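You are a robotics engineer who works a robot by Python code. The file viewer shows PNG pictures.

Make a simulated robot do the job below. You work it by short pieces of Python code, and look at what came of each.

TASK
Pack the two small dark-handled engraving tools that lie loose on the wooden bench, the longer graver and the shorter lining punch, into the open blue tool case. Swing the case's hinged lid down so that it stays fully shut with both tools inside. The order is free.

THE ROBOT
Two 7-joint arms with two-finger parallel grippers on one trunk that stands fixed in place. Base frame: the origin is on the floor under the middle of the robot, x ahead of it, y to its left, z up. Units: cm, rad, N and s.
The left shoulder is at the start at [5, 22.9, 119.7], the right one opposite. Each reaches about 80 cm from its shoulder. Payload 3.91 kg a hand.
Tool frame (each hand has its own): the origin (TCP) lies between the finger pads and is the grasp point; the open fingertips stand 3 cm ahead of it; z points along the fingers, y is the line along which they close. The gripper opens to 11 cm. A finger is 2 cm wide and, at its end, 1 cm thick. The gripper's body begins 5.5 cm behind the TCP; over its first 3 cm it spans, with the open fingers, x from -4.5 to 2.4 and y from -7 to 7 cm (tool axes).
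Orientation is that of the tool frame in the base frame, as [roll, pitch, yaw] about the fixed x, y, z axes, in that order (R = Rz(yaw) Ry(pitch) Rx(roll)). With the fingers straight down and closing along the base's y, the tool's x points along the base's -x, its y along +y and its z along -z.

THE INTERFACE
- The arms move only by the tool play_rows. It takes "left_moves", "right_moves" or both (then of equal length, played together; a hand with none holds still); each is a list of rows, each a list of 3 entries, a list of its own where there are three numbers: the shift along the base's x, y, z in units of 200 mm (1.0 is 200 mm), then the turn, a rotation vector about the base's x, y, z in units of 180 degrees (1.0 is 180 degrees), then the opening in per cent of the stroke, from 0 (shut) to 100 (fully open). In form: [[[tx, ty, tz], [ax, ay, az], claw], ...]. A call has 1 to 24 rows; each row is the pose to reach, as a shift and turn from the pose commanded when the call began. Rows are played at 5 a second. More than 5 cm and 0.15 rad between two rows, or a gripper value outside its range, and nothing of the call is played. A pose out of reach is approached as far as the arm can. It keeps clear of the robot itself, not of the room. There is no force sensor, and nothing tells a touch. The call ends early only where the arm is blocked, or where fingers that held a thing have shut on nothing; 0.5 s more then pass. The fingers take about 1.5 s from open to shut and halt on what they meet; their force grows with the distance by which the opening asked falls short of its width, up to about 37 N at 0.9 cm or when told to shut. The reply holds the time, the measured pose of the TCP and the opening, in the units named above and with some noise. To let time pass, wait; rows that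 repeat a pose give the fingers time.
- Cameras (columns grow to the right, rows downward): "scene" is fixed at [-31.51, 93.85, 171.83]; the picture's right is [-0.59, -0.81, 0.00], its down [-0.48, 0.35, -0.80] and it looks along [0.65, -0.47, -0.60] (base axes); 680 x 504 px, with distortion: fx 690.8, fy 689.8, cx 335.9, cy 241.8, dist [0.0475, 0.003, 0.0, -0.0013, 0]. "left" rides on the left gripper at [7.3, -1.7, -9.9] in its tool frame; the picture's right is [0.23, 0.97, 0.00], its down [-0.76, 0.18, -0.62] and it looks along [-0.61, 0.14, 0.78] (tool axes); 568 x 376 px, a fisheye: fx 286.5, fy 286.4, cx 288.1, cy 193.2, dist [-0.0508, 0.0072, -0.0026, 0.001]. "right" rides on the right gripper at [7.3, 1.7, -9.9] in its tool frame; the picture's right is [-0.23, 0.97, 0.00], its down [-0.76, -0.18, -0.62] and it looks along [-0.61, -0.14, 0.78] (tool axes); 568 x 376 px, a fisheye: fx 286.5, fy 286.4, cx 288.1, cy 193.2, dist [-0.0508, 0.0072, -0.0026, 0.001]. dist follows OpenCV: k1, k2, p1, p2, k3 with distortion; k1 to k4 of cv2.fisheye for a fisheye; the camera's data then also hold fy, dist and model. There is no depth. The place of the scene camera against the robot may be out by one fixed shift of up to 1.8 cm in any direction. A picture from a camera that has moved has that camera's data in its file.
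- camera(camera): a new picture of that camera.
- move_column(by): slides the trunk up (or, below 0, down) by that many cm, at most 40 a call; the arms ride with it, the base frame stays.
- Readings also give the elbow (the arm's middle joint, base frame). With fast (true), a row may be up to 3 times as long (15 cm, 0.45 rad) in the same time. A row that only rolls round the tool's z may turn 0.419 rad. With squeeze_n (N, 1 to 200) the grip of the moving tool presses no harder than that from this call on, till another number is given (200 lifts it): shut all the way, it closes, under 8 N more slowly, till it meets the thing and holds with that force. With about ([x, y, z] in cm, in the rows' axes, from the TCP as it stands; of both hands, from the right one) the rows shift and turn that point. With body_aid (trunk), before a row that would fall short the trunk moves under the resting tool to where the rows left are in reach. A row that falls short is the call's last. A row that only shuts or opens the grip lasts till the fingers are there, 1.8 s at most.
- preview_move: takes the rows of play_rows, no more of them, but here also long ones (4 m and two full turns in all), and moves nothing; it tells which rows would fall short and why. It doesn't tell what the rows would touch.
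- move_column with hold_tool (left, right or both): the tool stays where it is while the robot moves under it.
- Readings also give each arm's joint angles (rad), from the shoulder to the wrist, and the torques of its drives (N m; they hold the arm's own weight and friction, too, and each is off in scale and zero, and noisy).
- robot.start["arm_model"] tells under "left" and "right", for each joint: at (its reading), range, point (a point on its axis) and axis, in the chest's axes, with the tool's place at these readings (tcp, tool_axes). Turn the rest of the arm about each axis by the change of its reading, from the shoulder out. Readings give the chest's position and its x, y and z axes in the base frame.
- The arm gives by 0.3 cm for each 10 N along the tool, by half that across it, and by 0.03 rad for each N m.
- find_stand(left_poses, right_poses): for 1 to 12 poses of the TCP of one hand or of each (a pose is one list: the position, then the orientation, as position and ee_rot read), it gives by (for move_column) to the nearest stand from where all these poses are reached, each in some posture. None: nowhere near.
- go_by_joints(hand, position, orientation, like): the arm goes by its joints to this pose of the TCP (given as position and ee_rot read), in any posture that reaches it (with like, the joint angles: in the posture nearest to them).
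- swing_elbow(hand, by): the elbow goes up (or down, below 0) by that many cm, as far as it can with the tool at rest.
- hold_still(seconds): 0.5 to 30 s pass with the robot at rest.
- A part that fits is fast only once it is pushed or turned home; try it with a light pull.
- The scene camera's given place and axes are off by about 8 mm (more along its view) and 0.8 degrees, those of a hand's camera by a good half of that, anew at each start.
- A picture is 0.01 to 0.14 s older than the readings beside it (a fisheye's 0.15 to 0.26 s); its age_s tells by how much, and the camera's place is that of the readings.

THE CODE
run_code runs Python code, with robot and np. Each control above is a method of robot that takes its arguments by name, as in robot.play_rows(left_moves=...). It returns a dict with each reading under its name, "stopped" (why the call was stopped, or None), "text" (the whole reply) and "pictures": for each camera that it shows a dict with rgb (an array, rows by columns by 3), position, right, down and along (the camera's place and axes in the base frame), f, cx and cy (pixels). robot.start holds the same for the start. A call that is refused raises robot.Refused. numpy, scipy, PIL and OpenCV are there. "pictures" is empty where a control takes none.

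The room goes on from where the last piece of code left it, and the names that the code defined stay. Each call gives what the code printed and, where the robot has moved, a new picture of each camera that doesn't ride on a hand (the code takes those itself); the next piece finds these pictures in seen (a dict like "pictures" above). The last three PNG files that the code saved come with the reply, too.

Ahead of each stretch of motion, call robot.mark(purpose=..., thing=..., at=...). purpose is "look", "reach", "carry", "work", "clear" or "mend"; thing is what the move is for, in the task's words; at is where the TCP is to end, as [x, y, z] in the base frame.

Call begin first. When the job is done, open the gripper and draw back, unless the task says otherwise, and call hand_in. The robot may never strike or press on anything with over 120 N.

Request:
begin()

```text
The code runs in /workdir/runs/start0.
clock: 0.0
left_position: [30.03, 44.45, 116.51]
left_ee_rot: [-3.14, -0.001, 3.141]
left_grip_width: 11.0
left_joint angles: [0.548, 1.878, -0.199, 1.986, 1.967, -1.787, 0.346]
left_joint torques: [4.98, 7.5, 4.8, -1.95, -0.06, -0.05, 0.03]
left_elbow: [2.03, 52.53, 128.56]
right_position: [35.0, 3.88, 118.7]
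right_ee_rot: [-3.141, 0.001, 3.14]
right_grip_width: 11.0
right_joint angles: [1.939, 0.141, -1.381, 1.66, -1.178, 1.765, -1.55]
right_joint torques: [15.69, 2.24, 5.69, -2.02, 0.16, -0.07, -0.02]
right_elbow: [33.8, -25.46, 131.23]
trunk travel left (down, up): [-41.7, 8.6]
chest position: [0.02, -0.03, 119.63]
chest axes: [[1.0, -0.0002, 0.0], [0.0002, 1.0, 0.0], [0.0, 0.0, 1.0]]
at 0 s; pictures: scene
```

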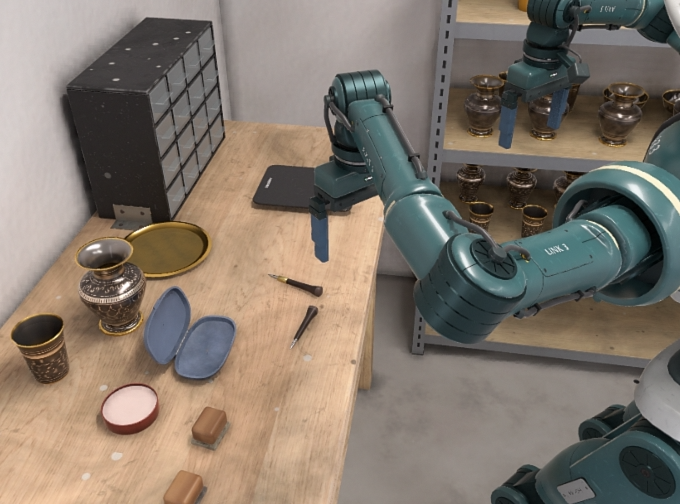

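```python
from PIL import Image
import cv2
print(robot.start.keys())
print(robot.start['text'] if 'text' in robot.start else '')
print(robot.start['arm_model'])
P={}
for c in ['scene','left','right']:
    r=robot.camera(camera=c)
    p=r['pictures'][c]; P[c]=p
    print(c,{k:v for k,v in p.items() if k!='rgb'})
im=Image.fromarray(P['scene']['rgb'])
im.crop((110,240,350,420)).resize((1200,900),Image.BICUBIC).save('s.png')
for c in ['left','right']:
    Image.fromarray(P[c]['rgb']).resize((1136,752),Image.BICUBIC).save(c+'.png')
```

```text
dict_keys(['stopped', 'text', 'clock', 'left_position', 'left_ee_rot', 'left_grip_width', 'left_joint angles', 'left_joint torques', 'left_elbow', 'right_position', 'right_ee_rot', 'right_grip_width', 'right_joint angles', 'right_joint torques', 'right_elbow', 'trunk travel left (down, up)', 'chest position', 'chest axes', 'pictures', 'arm_model'])
clock: 0.0
left_position: [30.03, 44.45, 116.51]
left_ee_rot: [-3.14, -0.001, 3.141]
left_grip_width: 11.0
left_joint angles: [0.548, 1.878, -0.199, 1.986, 1.967, -1.787, 0.346]
left_joint torques: [4.98, 7.5, 4.8, -1.95, -0.06, -0.05, 0.03]
left_elbow: [2.03, 52.53, 128.56]
right_position: [35.0, 3.88, 118.7]
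right_ee_rot: [-3.141, 0.001, 3.14]
right_grip_width: 11.0
right_joint angles: [1.939, 0.141, -1.381, 1.66, -1.178, 1.765, -1.55]
right_joint torques: [15.69, 2.24, 5.69, -2.02, 0.16, -0.07, -0.02]
right_elbow: [33.8, -25.46, 131.23]
trunk travel left (down, up): [-41.7, 8.6]
chest position: [0.02, -0.03, 119.63]
chest axes: [[1.0, -0.0002, 0.0], [0.0002, 1.0, 0.0], [0.0, 0.0, 1.0]]
{'left': {'at': [0.54768, 1.87763, -0.19914, 1.98671, 1.96699, -1.78774, 0.34592], 'range': [[-1.15192, 2.96706], [-0.40143, 2.56563], [-2.56563, 2.56563], [0.03491, 2.51327], [-2.86234, 2.86234], [-2.00713, 2.00713], [-3.00197, 3.00197]], 'point': [[5.0, 16.46, 0.0], [5.0, 22.9, 0.0], [3.54, 31.77, 2.4], [2.0, 52.57, 8.69], [11.28, 51.19, 11.51], [30.03, 44.45, 15.91], [30.03, 44.45, 10.41]], 'axis': [[0.0, -1.0, 0.0], [0.8537, 0.0, 0.5207], [0.1572, -0.9533, -0.2578], [0.3178, 0.296, -0.9008], [-0.9189, 0.3305, -0.2155], [-0.3384, -0.941, -0.0002], [-0.0004, -0.0001, 1.0]], 'slides': [False, False, False, False, False, False, False], 'tcp': [30.04, 44.45, -3.09], 'tool_axes': [[-1.0, -0.0007, -0.0004], [-0.0007, 1.0, 0.0001], [0.0004, 0.0001, -1.0]]}, 'right': {'at': [1.93889, 0.14224, -1.38056, 1.66016, -1.17827, 1.76523, -1.55003], 'range': [[-1.15192, 2.96706], [-0.40143, 2.56563], [-2.56563, 2.56563], [0.03491, 2.51327], [-2.86234, 2.86234], [-2.00713, 2.00713], [-3.00197, 3.00197]], 'point': [[5.0, -16.46, 0.0], [5.0, -22.9, 0.0], [13.59, -24.22, 3.31], [33.75, -25.35, 11.5], [35.41, -16.04, 14.11], [34.98, 3.97, 18.06], [34.98, 3.97, 12.56]], 'axis': [[0.0, -1.0, 0.0], [0.3599, 0.0, -0.933], [0.9236, -0.1417, 0.3562], [-0.3784, -0.1872, 0.9065], [-0.0208, 0.9808, 0.1938], [-0.9998, -0.0213, 0.0003], [-0.0003, 0.0006, -1.0]], 'slides': [False, False, False, False, False, False, False],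 'tcp': [34.97, 3.98, -0.94], 'tool_axes': [[-1.0, -0.0005, 0.0003], [-0.0005, 1.0, 0.0006], [-0.0003, 0.0006, -1.0]]}}
scene {'position': array([-31.51,  93.85, 171.83]), 'right': array([-0.5874, -0.8093,  0.    ]), 'down': array([-0.484 ,  0.3513, -0.8015]), 'along': array([ 0.6486, -0.4708, -0.598 ]), 'f': 690.8, 'cx': 335.9, 'cy': 241.8, 'fy': 689.8, 'dist': array([ 0.0475,  0.003 ,  0.    , -0.0013,  0.    ]), 'model': 'radial', 'age_s': 0.054}
left {'position': array([ 22.81,  42.77, 126.66]), 'right': array([-2.288e-01,  9.734e-01,  2.000e-04]), 'down': array([0.7608, 0.1786, 0.624 ]), 'along': array([ 0.6074,  0.143 , -0.7814]), 'f': 286.5, 'cx': 288.1, 'cy': 193.2, 'fy': 286.4, 'dist': array([-0.0508,  0.0072, -0.0026,  0.001 ]), 'model': 'fisheye', 'age_s': 0.22}
right {'position': array([ 27.73,   5.55, 128.58]), 'right': array([2.283e-01, 9.736e-01, 1.000e-04]), 'down': array([ 0.7612, -0.1786,  0.6235]), 'along': array([ 0.6071, -0.1423, -0.7818]), 'f': 286.5, 'cx': 288.1, 'cy': 193.2, 'fy': 286.4, 'dist': array([-0.0508,  0.0072, -0.0026,  0.001 ]), 'model': 'fisheye', 'age_s': 0.213}
at 0 s; pictures: s.png, left.png, right.png
```

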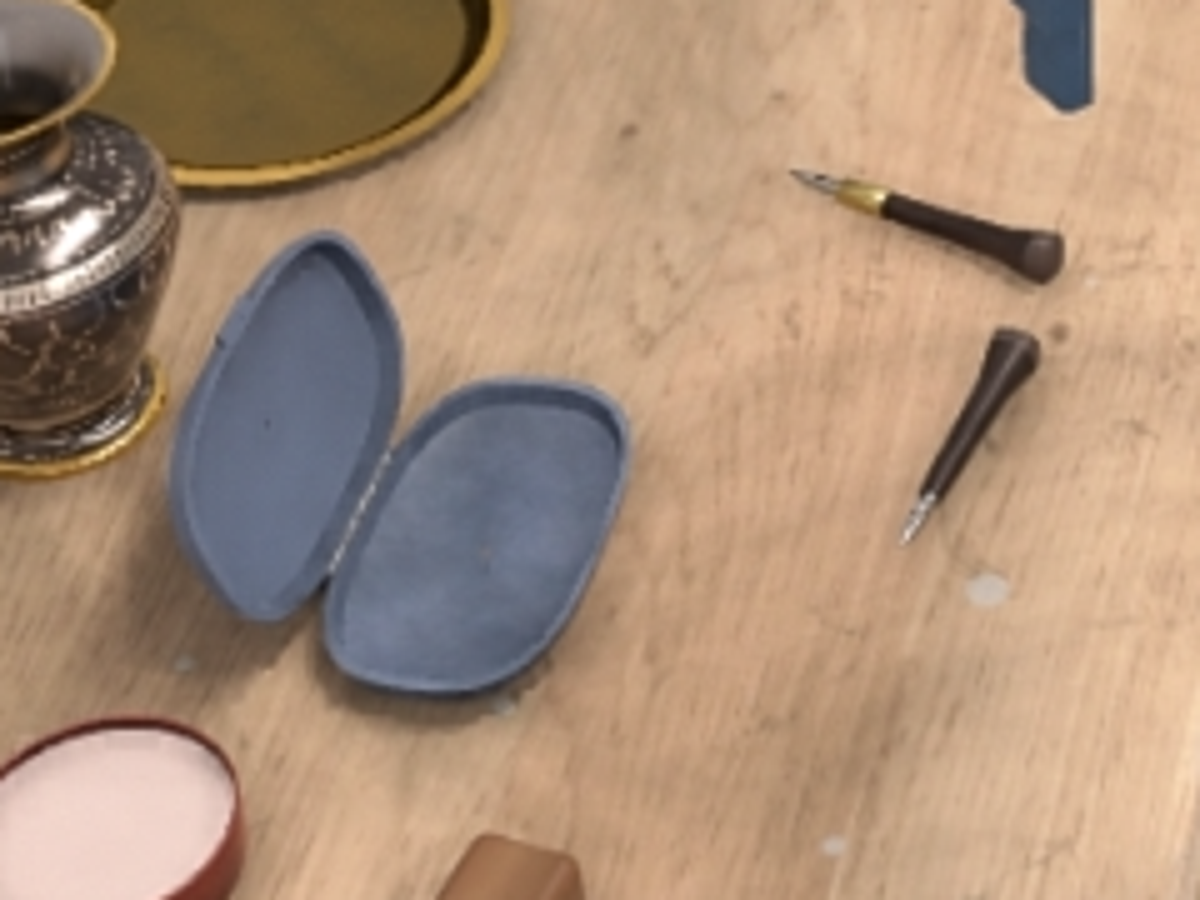

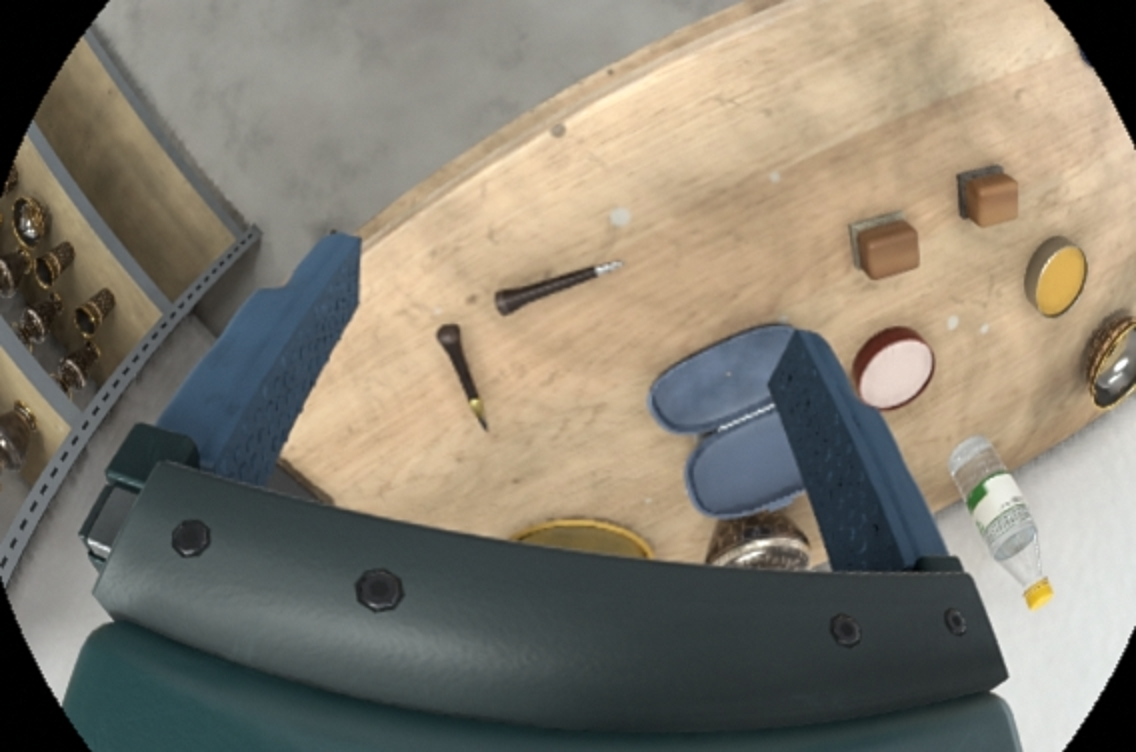

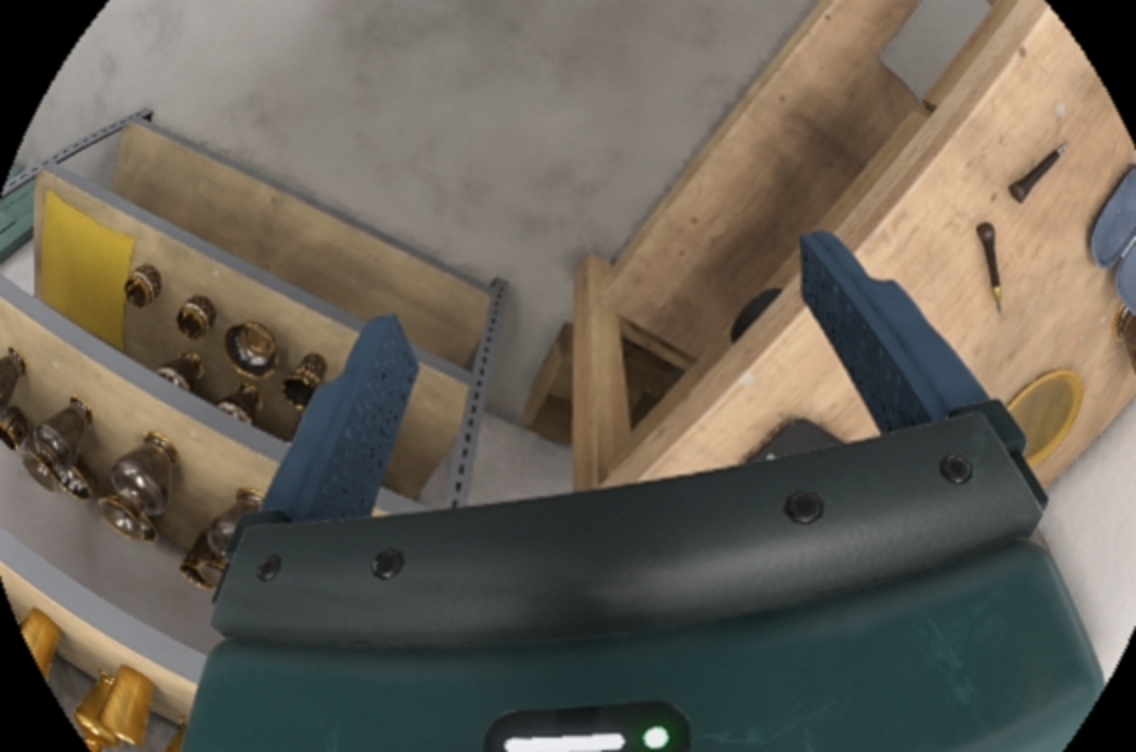

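```python
from scipy.spatial.transform import Rotation as Rot
def Kof(p): return np.array([[p['f'],0,p['cx']],[0,p['fy'],p['cy']],[0,0,1.]])
def Rof(p): return np.array([p['right'],p['down'],p['along']]).T
def ray(p,uv):
    a=np.array(uv,float).reshape(-1,1,2)
    if p['model']=='fisheye': n=cv2.fisheye.undistortPoints(a,Kof(p),np.array(p['dist'],float))
    else: n=cv2.undistortPoints(a,Kof(p),np.array(p['dist'],float))
    n=n.reshape(-1,2); d=np.c_[n,np.ones(len(n))]@Rof(p).T
    d/=np.linalg.norm(d,axis=1)[:,None]
    return d[0] if np.ndim(uv)==1 else d
def proj(p,X):
    X=np.array(X,float); c=(X.reshape(-1,3)-p['position'])@Rof(p)
    if p['model']=='fisheye': u,_=cv2.fisheye.projectPoints(c.reshape(-1,1,3),np.zeros(3),np.zeros(3),Kof(p),np.array(p['dist'],float))
    else: u,_=cv2.projectPoints(c.reshape(-1,1,3),np.zeros(3),np.zeros(3),Kof(p),np.array(p['dist'],float))
    u=u.reshape(-1,2)
    return u[0] if X.ndim==1 else u
def onz(p,uv,z):
    d=ray(p,uv); o=np.array(p['position'])
    return o+d*((z-o[2])/d[...,2])[...,None]
def tri(obs):
    A=np.zeros((3,3));b=np.zeros(3)
    for p,uv in obs:
        d=ray(p,uv);M=np.eye(3)-np.outer(d,d);A+=M;b+=M@p['position']
    X=np.linalg.solve(A,b)
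    return X,[np.round(proj(p,X)-uv,1) for p,uv in obs]
from PIL import ImageDraw
def crop(p,box,s,name,grid=10,pts=None):
    im=Image.fromarray(p['rgb']).crop(box).resize(((box[2]-box[0])*s,(box[3]-box[1])*s),Image.BICUBIC)
    d=ImageDraw.Draw(im)
    for x in range((box[0]//grid+1)*grid,box[2],grid):
        X=(x-box[0]+.5)*s; d.line([X,0,X,8],fill='yellow'); d.text((X-8,9),str(x),fill='yellow')
    for y in range((box[1]//grid+1)*grid,box[3],grid):
        Y=(y-box[1]+.5)*s; d.line([0,Y,8,Y],fill='yellow'); d.text((10,Y-5),str(y),fill='yellow')
    if pts is not None:
        for u in pts:
            X=(u[0]-box[0]+.5)*s;Y=(u[1]-box[1]+.5)*s
            d.ellipse([X-2,Y-2,X+2,Y+2],fill='red')
    im.save(name)
np.set_printoptions(precision=2,suppress=True)
S,L,R_=P['scene'],P['left'],P['right']
def sc(x,y): return np.array([110+x/5-.5,240+y/5-.5])
def h(x,y): return np.array([x/2-.5,y/2-.5])
F={'gtip':(sc(791,173),h(487,431),h(1000,314)),
'gbutt':(sc(1045,257),h(448,333),h(985,231)),
'ptip':(sc(902,545),h(622,264),h(1068,144)),
'pbutt':(sc(1015,340),h(501,303),h(1015,194)),
'spot':(sc(987,589),h(620,216),h(1061,109)),
'knot':(sc(1058,332),h(472,299),h(996,188))}
for k,(a,b,c) in F.items():
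    print(k,tri([(S,a),(L,b),(R_,c)]),tri([(S,a),(L,b)])[0],tri([(R_,c),(L,b)])[0])
print('spot2',tri([(S,sc(833,846)),(L,h(775,177))]))
crop(L,(200,90,420,290),5,'l.png')
crop(R_,(468,40,568,180),7,'r.png')
```

```text
gtip (array([60.24, 43.4 , 87.17]), [array([ 0.7, -2.8]), array([ 3.1, -0.9]), array([-1.3, -0.4])]) [61.95 42.82 85.38] [59.6  42.86 88.24]
gbutt (array([49.68, 38.75, 87.83]), [array([ 0.7, -2.7]), array([ 3.4, -0.2]), array([-1.6, -1. ])]) [51.23 37.94 85.74] [49.28 38.33 88.82]
ptip (array([41.01, 50.96, 87.01]), [array([-0.3, -2.4]), array([2.3, 0.5]), array([-1.6, -1.7])]) [41.39 50.76 86.06] [40.85 50.47 87.88]
pbutt (array([46.1 , 42.5 , 87.92]), [array([ 1. , -1.2]), array([2.5, 0.8]), array([-1.1, -0.7])]) [46.84 42.13 86.79] [45.79 42.13 88.6 ]
spot (array([37.4 , 49.76, 86.92]), [array([ 0.4, -1.3]), array([2. , 1.7]), array([-1.4, -1.6])]) [37.57 49.6  86.27] [37.26 49.35 87.61]
knot (array([46.09, 40.39, 87.35]), [array([ 2.1, -1.9]), array([ 4.4, -1.4]), array([-0.9,  1.5])]) [47.88 39.58 85.13] [45.56 39.79 88.47]
spot2 (array([30.92, 59.86, 86.89]), [array([0.6, 0.3]), array([0.2, 0.6])])
at 0 s; pictures: l.png, r.png
```

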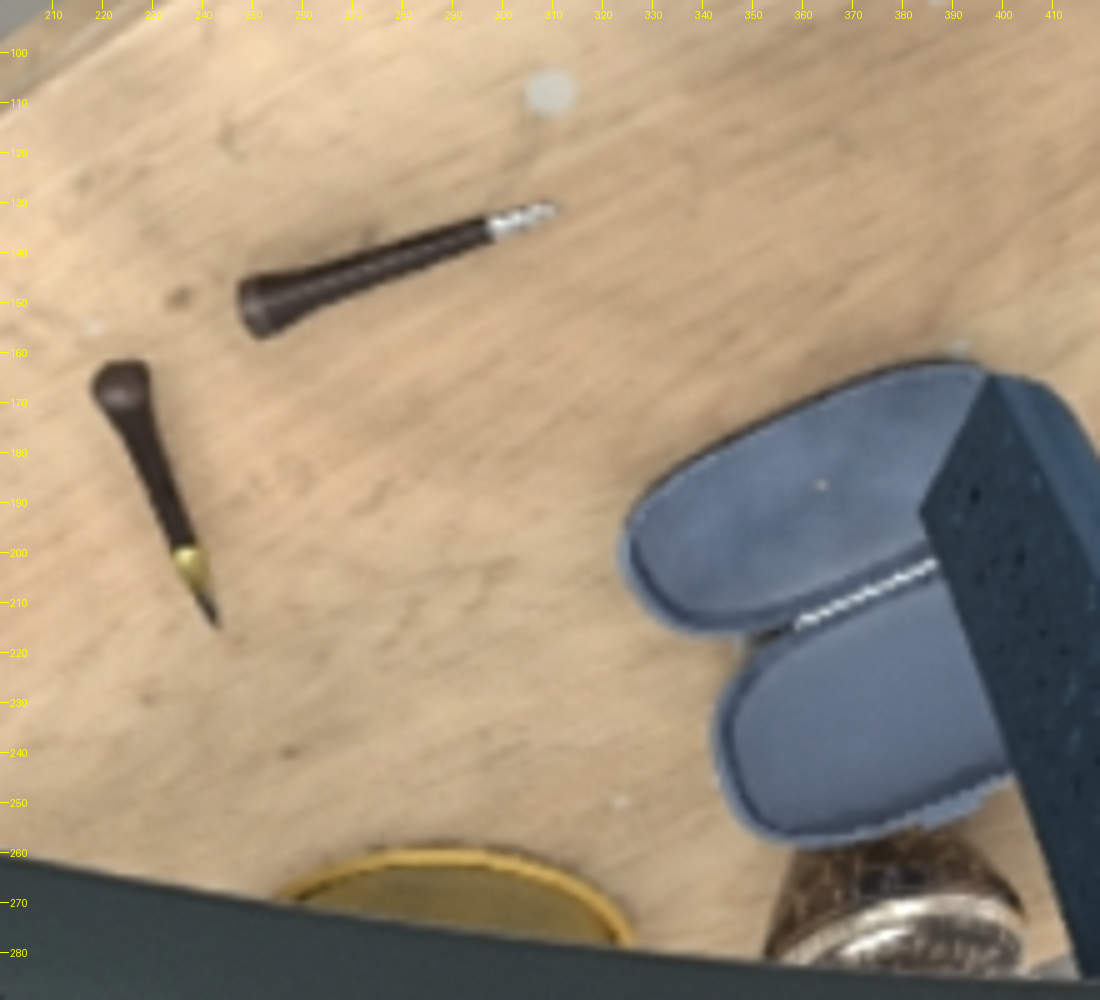

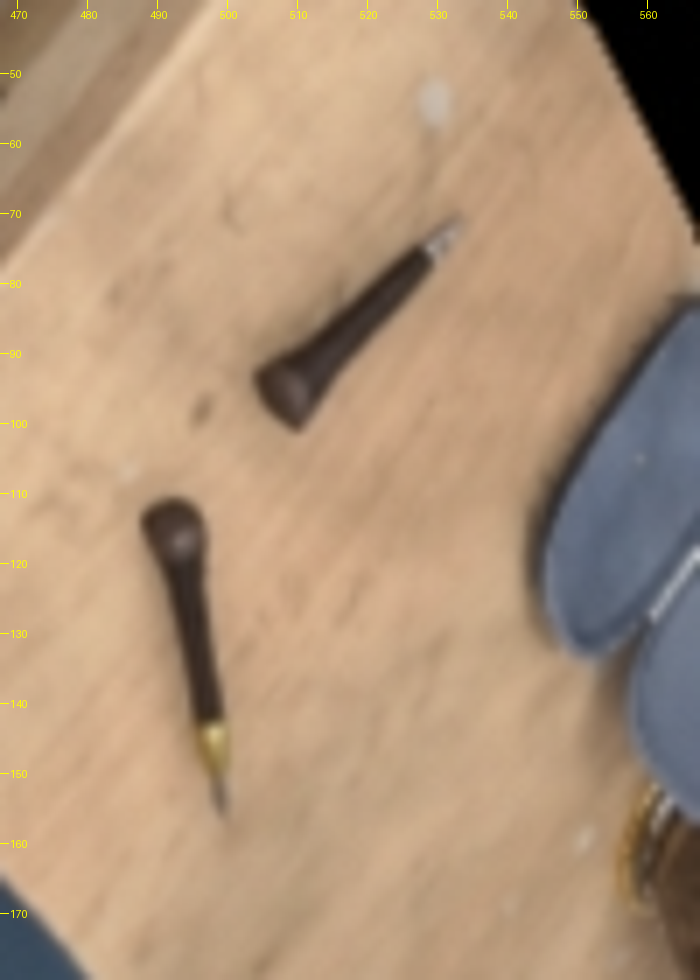

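```python
def snap(c,n=6):
    ps=[robot.camera(camera=c)['pictures'][c] for _ in range(n)]
    p=dict(ps[-1]); p['rgb']=np.clip(np.mean([q['rgb'].astype(float) for q in ps],0)+.5,0,255).astype(np.uint8)
    for k in ['position','right','down','along']: p[k]=np.mean([q[k] for q in ps],0)
    return p
S,L,R_=snap('scene',8),snap('left',8),snap('right',8)
def rect(p,z,x0,x1,y0,y1,s=10):
    # image: up=+x, left=+y
    xs=np.arange(x1,x0,-1/s); ys=np.arange(y1,y0,-1/s)
    X,Y=np.meshgrid(xs,ys,indexing='ij')
    u=proj(p,np.c_[X.ravel(),Y.ravel(),np.full(X.size,z)]).astype(np.float32)
    return cv2.remap(p['rgb'],u[:,0].reshape(X.shape),u[:,1].reshape(X.shape),cv2.INTER_CUBIC)
def rectsave(p,z,x0,x1,y0,y1,s,name,g=5):
    im=Image.fromarray(rect(p,z,x0,x1,y0,y1,s)); d=ImageDraw.Draw(im)
    for x in range(int(np.ceil(x0/g))*g,int(x1)+1,g):
        d.text((2,(x1-x)*s-5),str(x),fill='yellow')
        for y in range(int(np.ceil(y0/g))*g,int(y1)+1,g):
            d.ellipse([(y1-y)*s-1,(x1-x)*s-1,(y1-y)*s+1,(x1-x)*s+1],fill='lime')
    for y in range(int(np.ceil(y0/g))*g,int(y1)+1,g): d.text(((y1-y)*s-6,2),str(y),fill='yellow')
    if name: im.save(name)
    return im
for n,p in [('a',S),('b',L),('c',R_)]: rectsave(p,86.8,10,85,20,95,12,n+'.png')
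print(robot.camera(camera='left')['text'])
```

```text
taken
at 0 s; pictures: a.png, b.png, c.png
```

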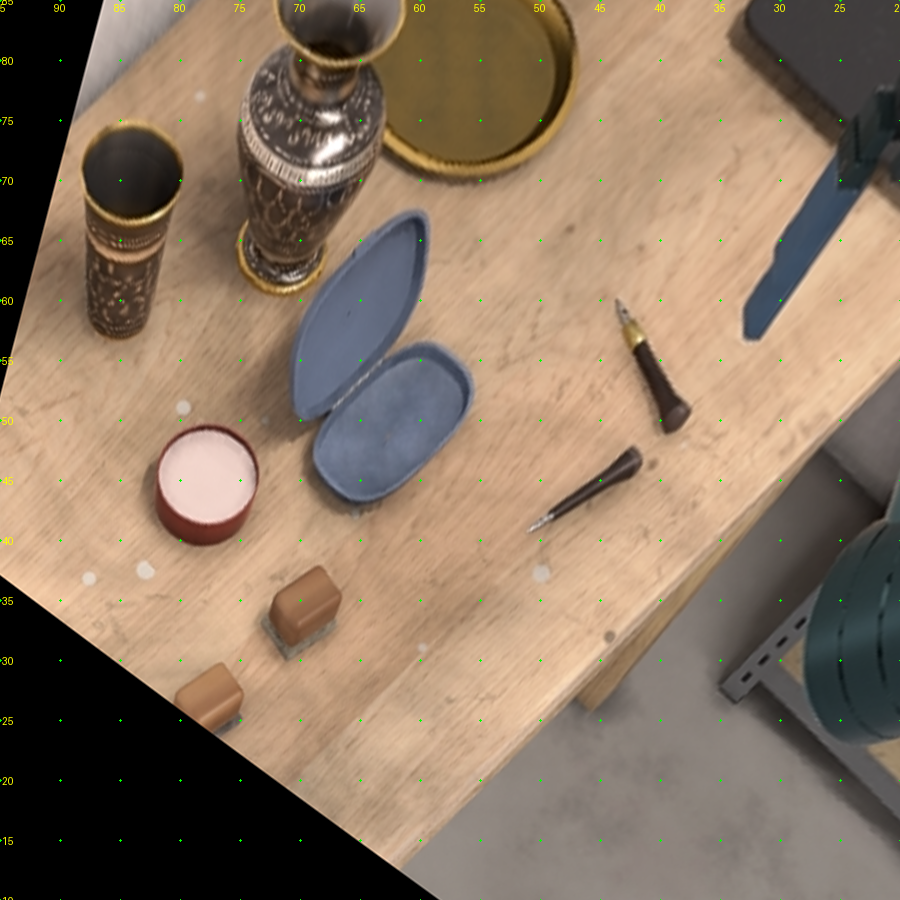

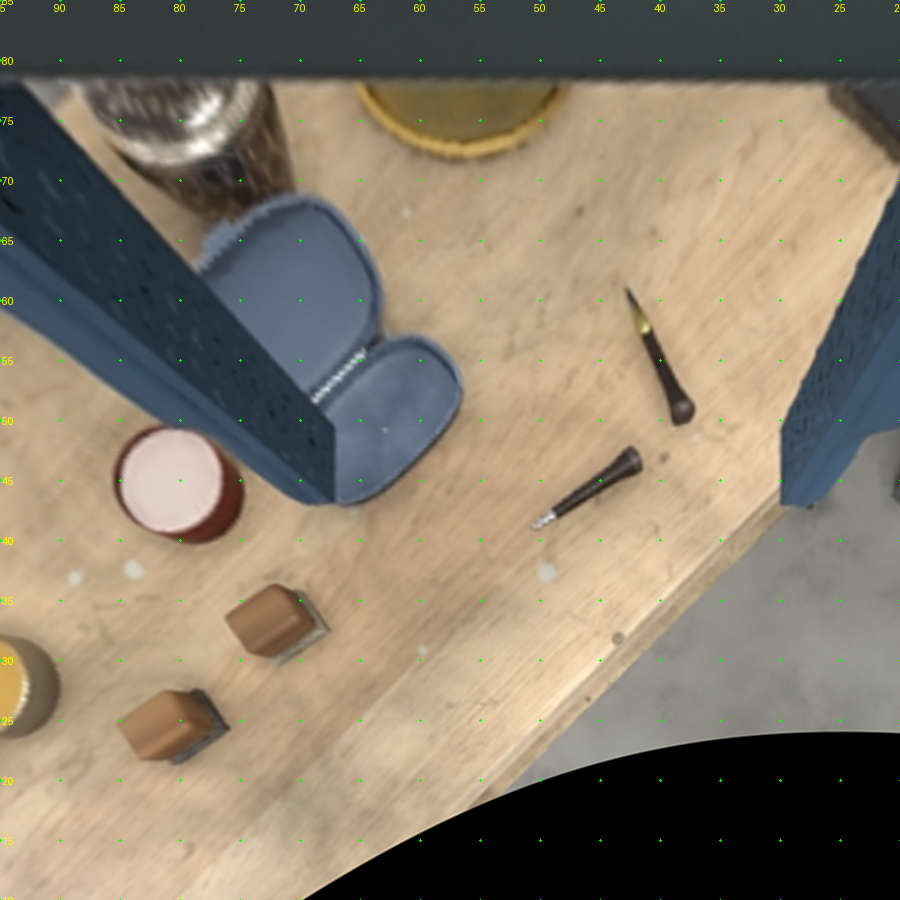

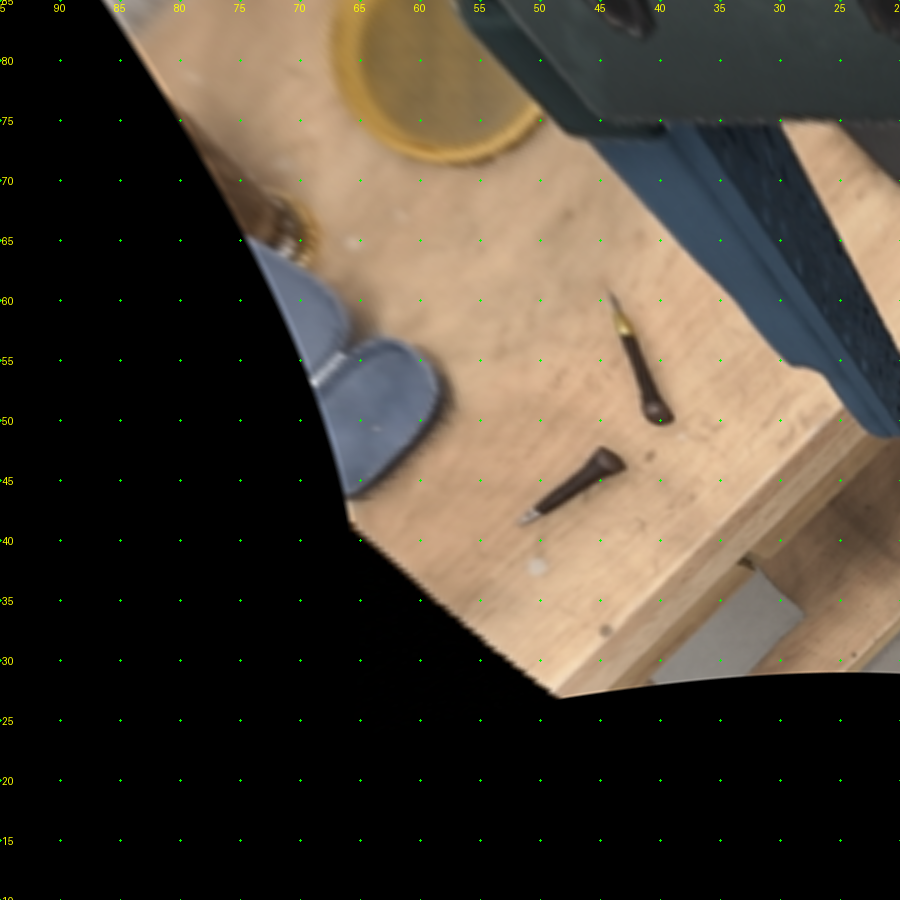

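```python
print(L['position'],L['right'],L['down'],L['along'],R_['position'])
for i in range(4):
    r=robot.camera(camera='left'); print(r['pictures']['left']['position'],[k for k in r])
crop(L,(130,100,230,200),9,'a.png')
crop(L,(360,140,460,240),9,'b.png')
crop(S,(290,150,400,280),8,'c.png')
```

```text
[ 22.81  42.77 126.66] [-0.23  0.97  0.  ] [0.76 0.18 0.62] [ 0.61  0.14 -0.78] [ 27.73   5.55 128.58]
[ 22.81  42.77 126.66] ['stopped', 'text', 'taken', 'pictures']
[ 22.81  42.77 126.66] ['stopped', 'text', 'taken', 'pictures']
[ 22.81  42.77 126.66] ['stopped', 'text', 'taken', 'pictures']
[ 22.81  42.77 126.66] ['stopped', 'text', 'taken', 'pictures']
at 0 s; pictures: a.png, b.png, c.png
```

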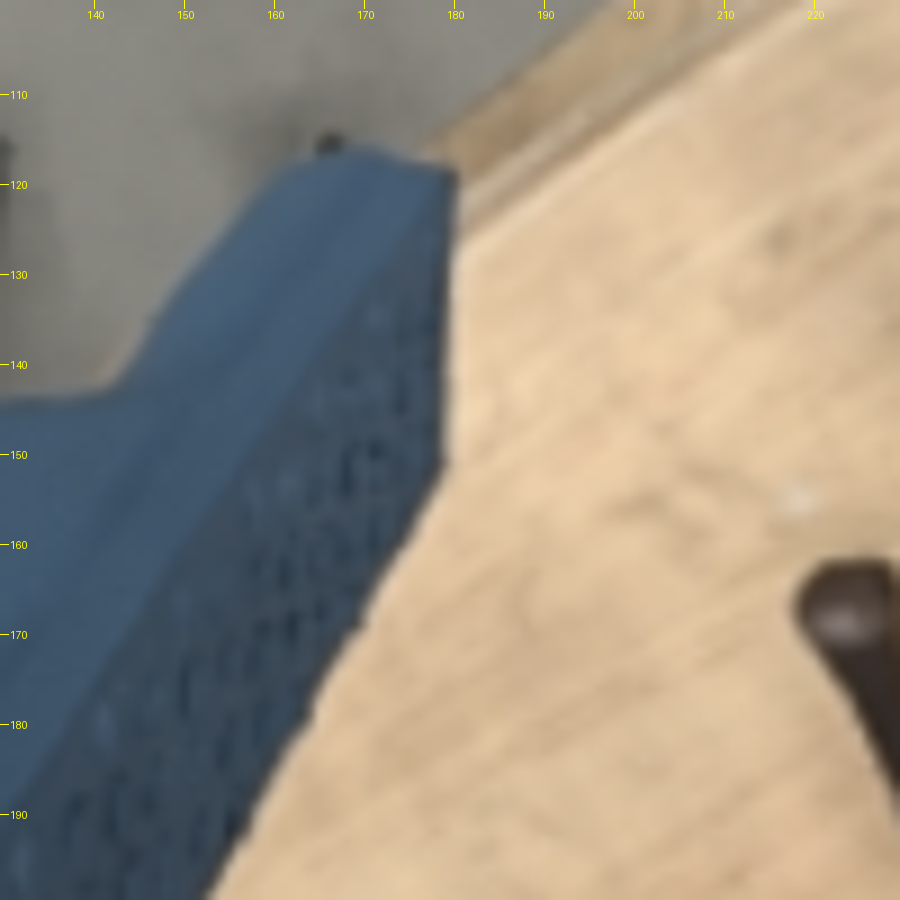

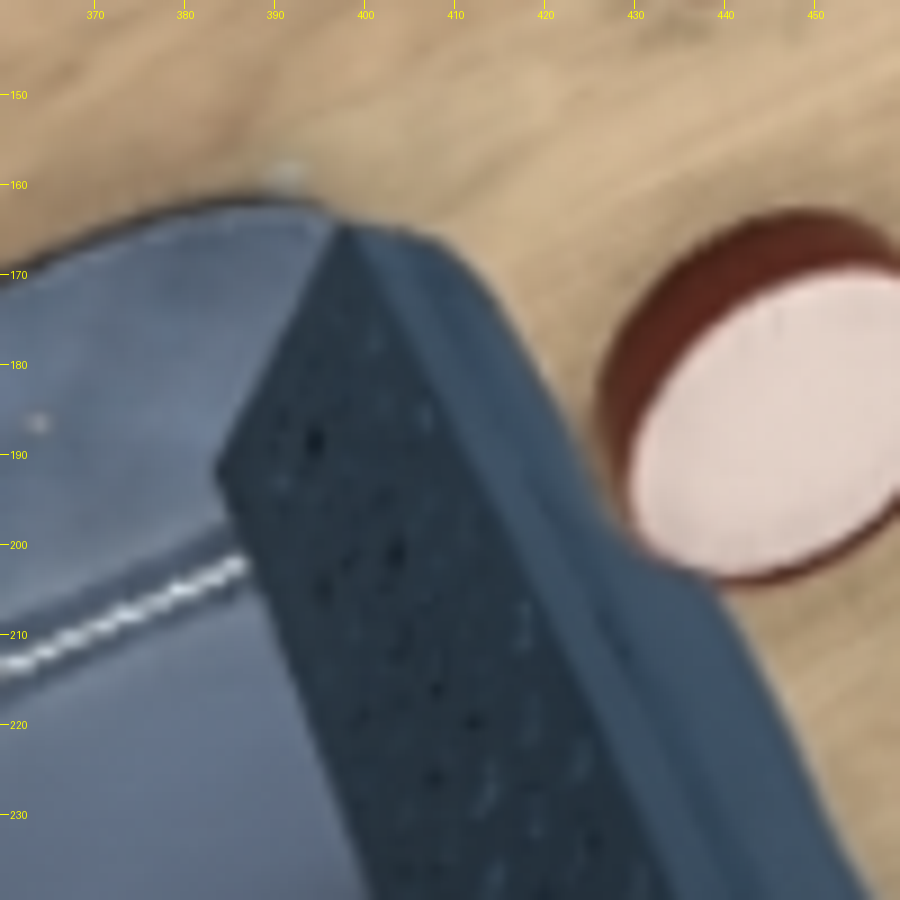

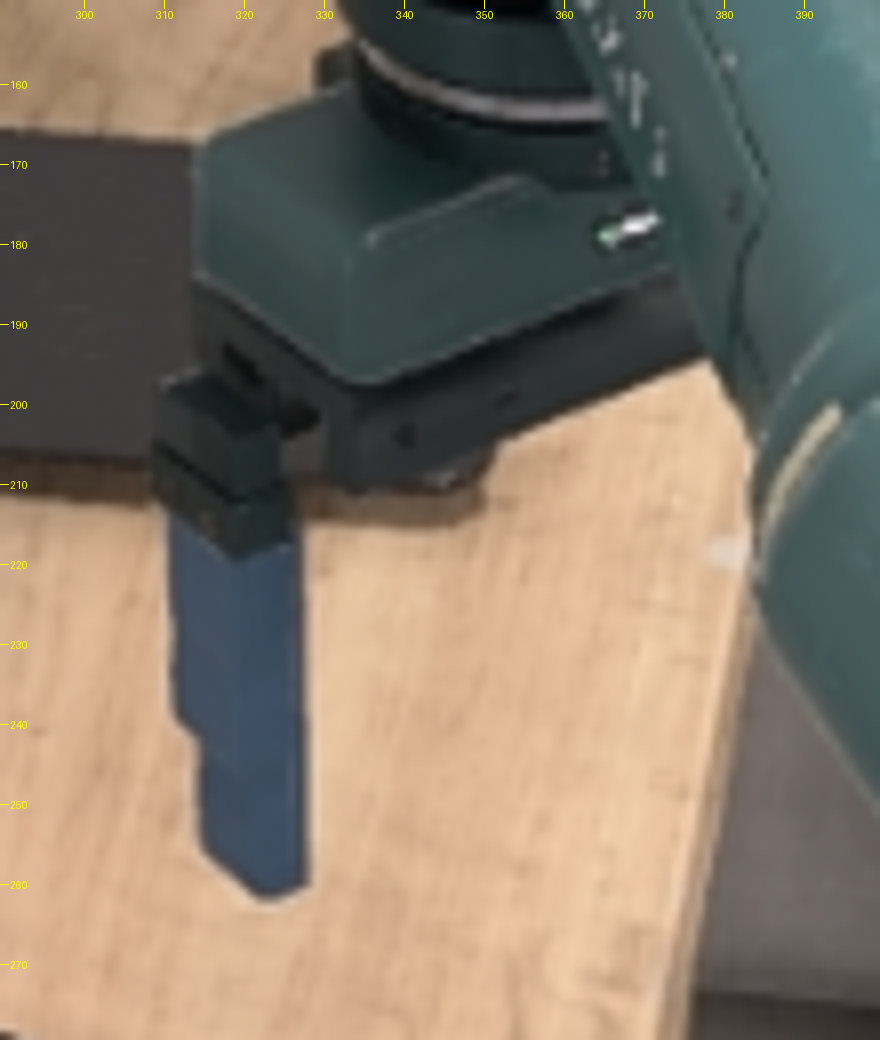

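```python
st=robot.start
def pose(r,hand='left'):
    return np.array(r[hand+'_position'],float),Rot.from_euler('xyz',r[hand+'_ee_rot']).as_matrix()
p0,R0=pose(st)
obs=np.array([[180.3,118.5],[179.2,151],[397.7,164.2],[383.2,191.5]])
mod=np.array([[1,-5.5,3],[-1,-5.5,3],[1,5.5,3],[-1,5.5,3]])
print(proj(L,p0+mod@R0.T),obs)
for z in [3,2.5,2,1.8,1.5]:
    print(z,((onz(L,obs,p0[2]-z)-p0)@R0).ravel())
print((L['position']-p0)@R0, (R0.T@Rof(L)).T)
print(proj(S,p0+np.array([[1,5.5,3],[1,6.5,3],[-1,6.5,3]])@R0.T))
p1,R1=pose(st,'right')
print(proj(R_,p1+mod@R1.T))
print(proj(S,p1+np.array([[1,5.5,3],[1,6.5,3],[-1,6.5,3],[1,-6.5,3],[1,-5.5,3],[-1,-5.5,3]])@R1.T))
crop(R_,(150,130,250,230),9,'a.png')
crop(R_,(370,100,470,200),9,'b.png')
crop(S,(480,50,600,160),8,'c.png')
```

```text
[[187.55 112.05]
 [185.59 145.03]
 [387.91 153.78]
 [374.52 181.74]] [[180.3 118.5]
 [179.2 151. ]
 [397.7 164.2]
 [383.2 191.5]]
3 [ 0.56 -5.88  3.01 -1.46 -5.87  3.01  0.52  6.39  2.99 -1.54  6.36  2.99]
2.5 [ 0.82 -5.72  2.51 -1.13 -5.71  2.51  0.78  6.08  2.49 -1.21  6.05  2.49]
2 [ 1.07 -5.57  2.01 -0.8  -5.55  2.01  1.03  5.77  1.99 -0.88  5.74  1.99]
1.8 [ 1.17 -5.5   1.81 -0.67 -5.49  1.81  1.14  5.65  1.79 -0.74  5.62  1.79]
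1.5 [ 1.32 -5.41  1.51 -0.47 -5.4   1.51  1.29  5.46  1.49 -0.54  5.44  1.49]
[  7.23  -1.7  -10.14] [[ 0.23  0.97 -0.  ]
 [-0.76  0.18 -0.63]
 [-0.61  0.14  0.78]]
[[335.68 256.53]
 [329.75 259.18]
 [321.36 251.97]]
[[187.11 157.19]
 [200.69 185.38]
 [390.21 115.37]
 [391.92 148.63]]
[[514.6  143.83]
 [510.43 145.55]
 [501.5  140.88]
 [562.24 124.12]
 [558.43 125.69]
 [549.36 121.45]]
at 0 s; pictures: a.png, b.png, c.png
```

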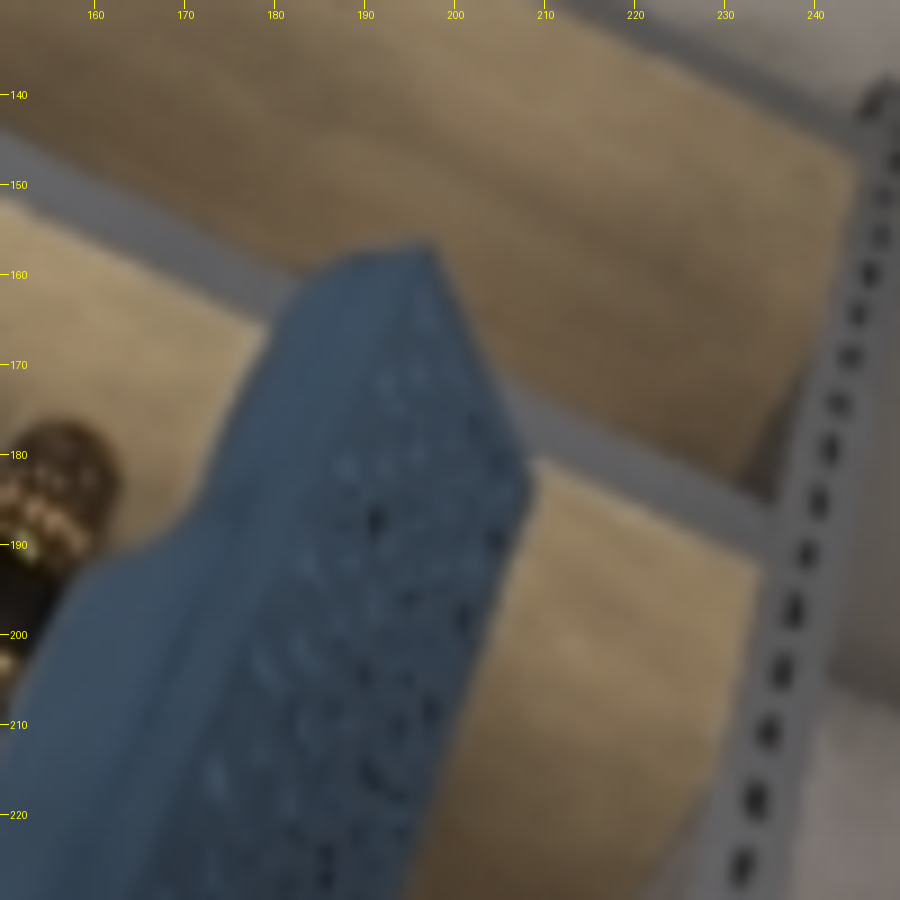

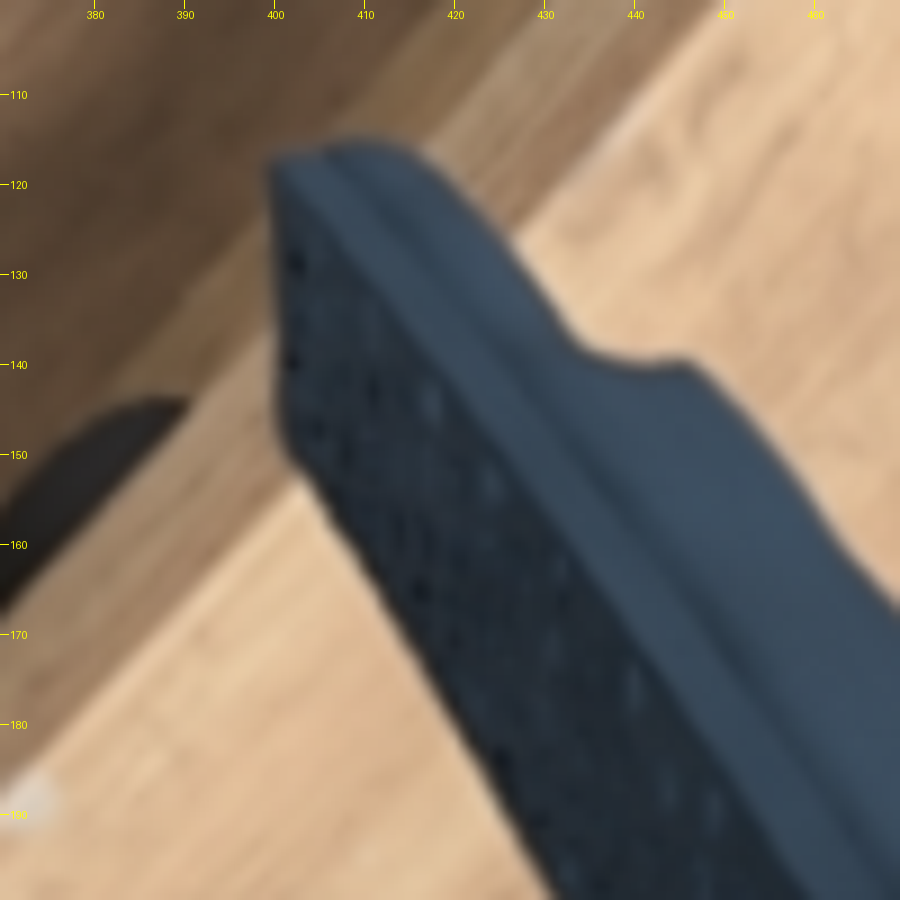

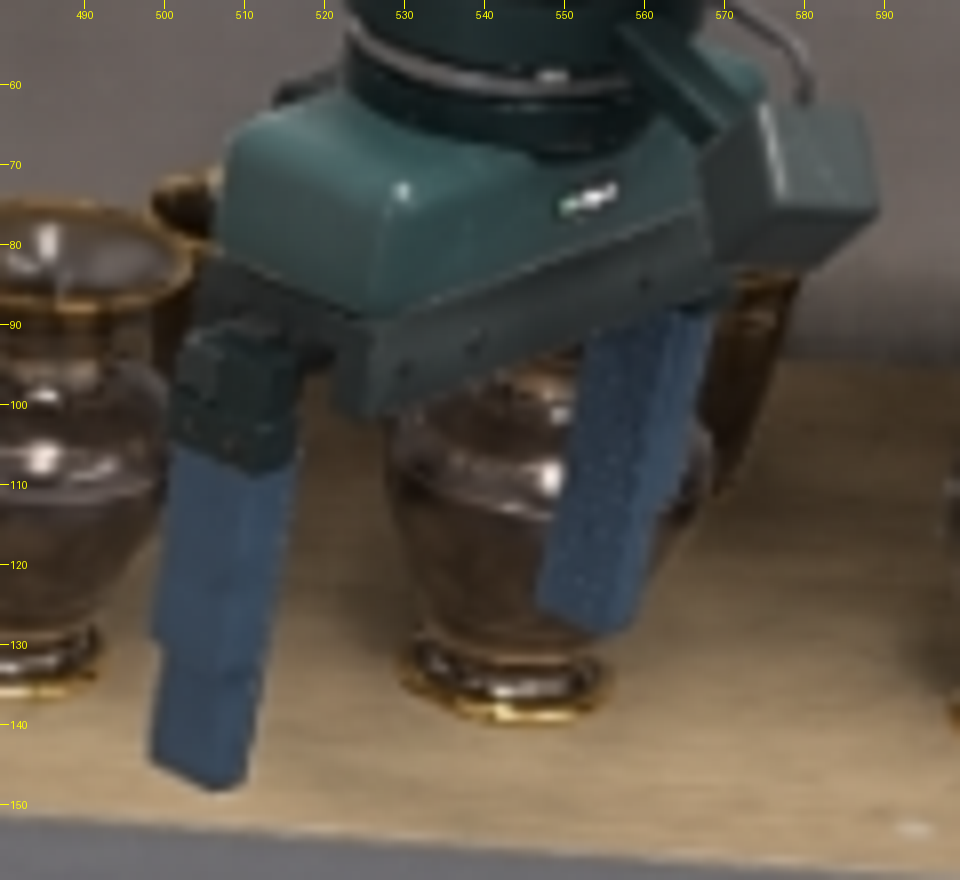

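```python
from scipy.optimize import least_squares
def adj(p,v):
    q=dict(p); Rm=Rof(p)
    u,_,vt=np.linalg.svd(Rm); Rm=u@vt
    q['position']=np.array(p['position'])+Rm@v[:3]
    Rn=Rm@Rot.from_rotvec(v[3:6]).as_matrix()
    q['right'],q['down'],q['along']=Rn.T
    return q
def blob(p,xy,z=86.8,sign=1,r=1.3,sig=0.35):
    s=20
    im=rect(p,z,xy[0]-2.5,xy[0]+2.5,xy[1]-2.5,xy[1]+2.5,s).astype(np.float32)
    g=(im[...,2]-0.6*im[...,0]) if sign>0 else -im.mean(2)
    g=cv2.GaussianBlur(g,(0,0),sig*s)-cv2.GaussianBlur(g,(0,0),sig*s*2)
    ii,jj=np.indices(g.shape); g[(ii-50)**2+(jj-50)**2>(0.5*s)**2]=-1e9
    i,j=np.unravel_index(g.argmax(),g.shape)
    return proj(p,np.array([xy[0]+2.5-i/s,xy[1]+2.5-j/s,z]))
def rp(u,v): return (85-v/12,95-u/12)
raw={'spot':(1,.35,{'S':(541,573),'L':(547,572),'R':(537,566)}),
'spot2':(1,.25,{'S':(423,647),'L':(423,651)}),
'spot3':(1,.35,{'S':(145,570),'L':(133,569)}),
'spot4':(1,.3,{'S':(89,578),'L':(74,578)}),
'knot':(-1,.2,{'S':(653,464),'L':(664,457),'R':(650,456)}),
'knot2':(-1,.25,{'S':(570,229),'L':(579,211),'R':(569,214)}),
'knot3':(-1,.25,{'S':(610,636),'L':(618,638),'R':(606,630)}),
'spot5':(1,.25,{'L':(406,211),'R':(403,215)}),
}
cams={'S':S,'L':L,'R':R_}; camid={'S':0,'L':1,'R':2}
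TF={k:{c:blob(cams[c],rp(*uv),sign=sg,sig=sig) for c,uv in d.items()} for k,(sg,sig,d) in raw.items()}
fixed=[('L',p0+mod@R0.T,obs,0.7),
('R',p1+mod@R1.T,np.array([[197.6,156.5],[209.3,184],[399.2,117],[400.6,149.5]]),1.0),
('S',p0+np.array([[1,5.5,3],[-1,6.5,3]])@R0.T,np.array([[328.3,260.3],[314.3,256]]),1.0),
('S',p1+np.array([[1,5.5,3],[-1,6.5,3],[1,-6.5,3],[-1,-5.5,3]])@R1.T,np.array([[510.3,147.5],[497.7,144.7],[558.3,128],[546.3,125]]),1.0)]
def solve(verbose=True):
    names=list(TF)
    x0=np.r_[np.zeros(18),86.8,np.concatenate([onz(cams[list(TF[k])[0]],list(TF[k].values())[0],86.8)[:2] for k in names])]
    sg=np.r_[[1.1,1.1,1.6],[.012]*3,[.45,.45,.9],[.007]*3,[.45,.45,.9],[.007]*3]
    def res(x):
        C={c:adj(cams[c],x[6*camid[c]:6*camid[c]+6]) for c in cams}
        r=[x[:18]/sg]
        for c,X,u,s in fixed: r.append(((proj(C[c],X)-u)/s).ravel())
        for i,k in enumerate(names):
            X=np.r_[x[19+2*i:21+2*i],x[18]]
            for c,u in TF[k].items(): r.append((proj(C[c],X)-u)/0.6)
        return np.concatenate(r)
    o=least_squares(res,x0,x_scale=np.r_[sg,np.ones(len(x0)-18)])
    sd=np.sqrt(np.diag(np.linalg.inv(o.jac.T@o.jac)))
    if verbose:
        for i in range(3): print(o.x[6*i:6*i+3],np.degrees(o.x[6*i+3:6*i+6]),sd[6*i:6*i+3])
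        print('z',o.x[18],sd[18]); print(o.fun)
        for i,k in enumerate(names): print(k,o.x[19+2*i:21+2*i],sd[19+2*i:21+2*i])
    return o.x
X_=solve()
```

```text
[1.26 0.14 0.62] [ 0.4  -0.21 -0.03] [0.49 0.43 0.54]
[-0.09 -0.68  1.17] [-0.29 -0.06 -0.25] [0.07 0.06 0.05]
[-0.58  0.08 -0.12] [ 0.21  0.15 -0.39] [0.07 0.07 0.08]
z 87.50422365194831 0.2288835605034527
[ 1.15  0.12  0.39  0.58 -0.31 -0.05 -0.21 -1.51  1.3  -0.71 -0.14 -0.62
 -1.29  0.18 -0.13  0.51  0.37 -0.97  0.66 -1.83  0.15  2.34  0.19 -1.73
 -0.85  1.13 -0.5  -0.48  0.66  0.46  0.11  0.05 -0.42  0.21  0.66  0.09
  0.33 -0.2   0.24 -0.11 -0.29 -0.26  0.43 -0.32 -0.49  0.02 -0.33  0.26
 -0.3   0.03 -0.1  -0.2  -0.07  0.15 -0.14  0.01  0.2  -0.06  0.37  0.26
  0.19 -0.1   0.49  0.28 -0.26  0.17 -0.29  0.04  0.05 -0.15  0.07 -0.34
  0.14 -0.1   0.11 -0.04 -0.43  0.38 -0.41  0.07 -0.   -0.25  0.02 -0.22
  0.08  0.23]
spot [37.03 49.02] [0.16 0.13]
spot2 [30.83 58.86] [0.14 0.16]
spot3 [37.11 81.78] [0.18 0.3 ]
spot4 [36.42 86.41] [0.18 0.33]
knot [46.17 39.77] [0.2  0.14]
knot2 [65.79 46.57] [0.33 0.19]
knot3 [31.87 43.42] [0.14 0.11]
spot5 [65.65 60.3 ] [0.35 0.26]
at 0 s; pictures: none, as the robot has not moved
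```

```python
Sa,La,Ra=[adj(cams[c],X_[6*camid[c]:6*camid[c]+6]) for c in 'SLR']
ZT=X_[18]
for k,(a,b,c) in F.items():
    print(k,tri([(Sa,a),(La,b),(Ra,c)]))
print('speck',tri([(Sa,sc(486,553)),(La,(363.7,186.5)),(Ra,(558.8,105))]))
print('hingeR',tri([(Sa,sc(390,452)),(La,(358.5,214.3)),(Ra,(560.3,128))]))
crop(Sa,(130,275,250,390),9,'a.png')
crop(La,(315,150,435,290),8,'b.png')
rectsave(La,ZT+0.8,35,70,30,75,25,'c.png',g=2)
```

```text
gtip (array([59.48, 42.91, 87.72]), [array([0.5, 0.2]), array([0.4, 0.2]), array([-0. ,  0.3])])
gbutt (array([49.11, 38.32, 88.36]), [array([-0. ,  0.2]), array([-0.2,  0.1]), array([ 0.1, -0. ])])
ptip (array([40.47, 50.2 , 87.68]), [array([-0.2, -0.7]), array([ 0.6, -0.3]), array([-0.4, -0.2])])
pbutt (array([45.53, 41.98, 88.52]), [array([0.5, 1.2]), array([-0.7,  0.8]), array([0.5, 0.5])])
spot (array([36.96, 49.01, 87.59]), [array([0.2, 0.2]), array([0.1, 0.3]), array([0., 0.])])
knot (array([45.55, 39.91, 87.93]), [array([1.4, 0.7]), array([ 0.9, -1.6]), array([0.8, 2.7])])
speck (array([48.12, 61.77, 87.75]), [array([0.2, 0.2]), array([0.1, 0. ]), array([0. , 0.2])])
hingeR (array([53.33, 62.66, 88.98]), [array([-0.3, -0.3]), array([-0.1, -0. ]), array([-0. , -0.2])])
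at 0 s; pictures: a.png, b.png, c.png
```

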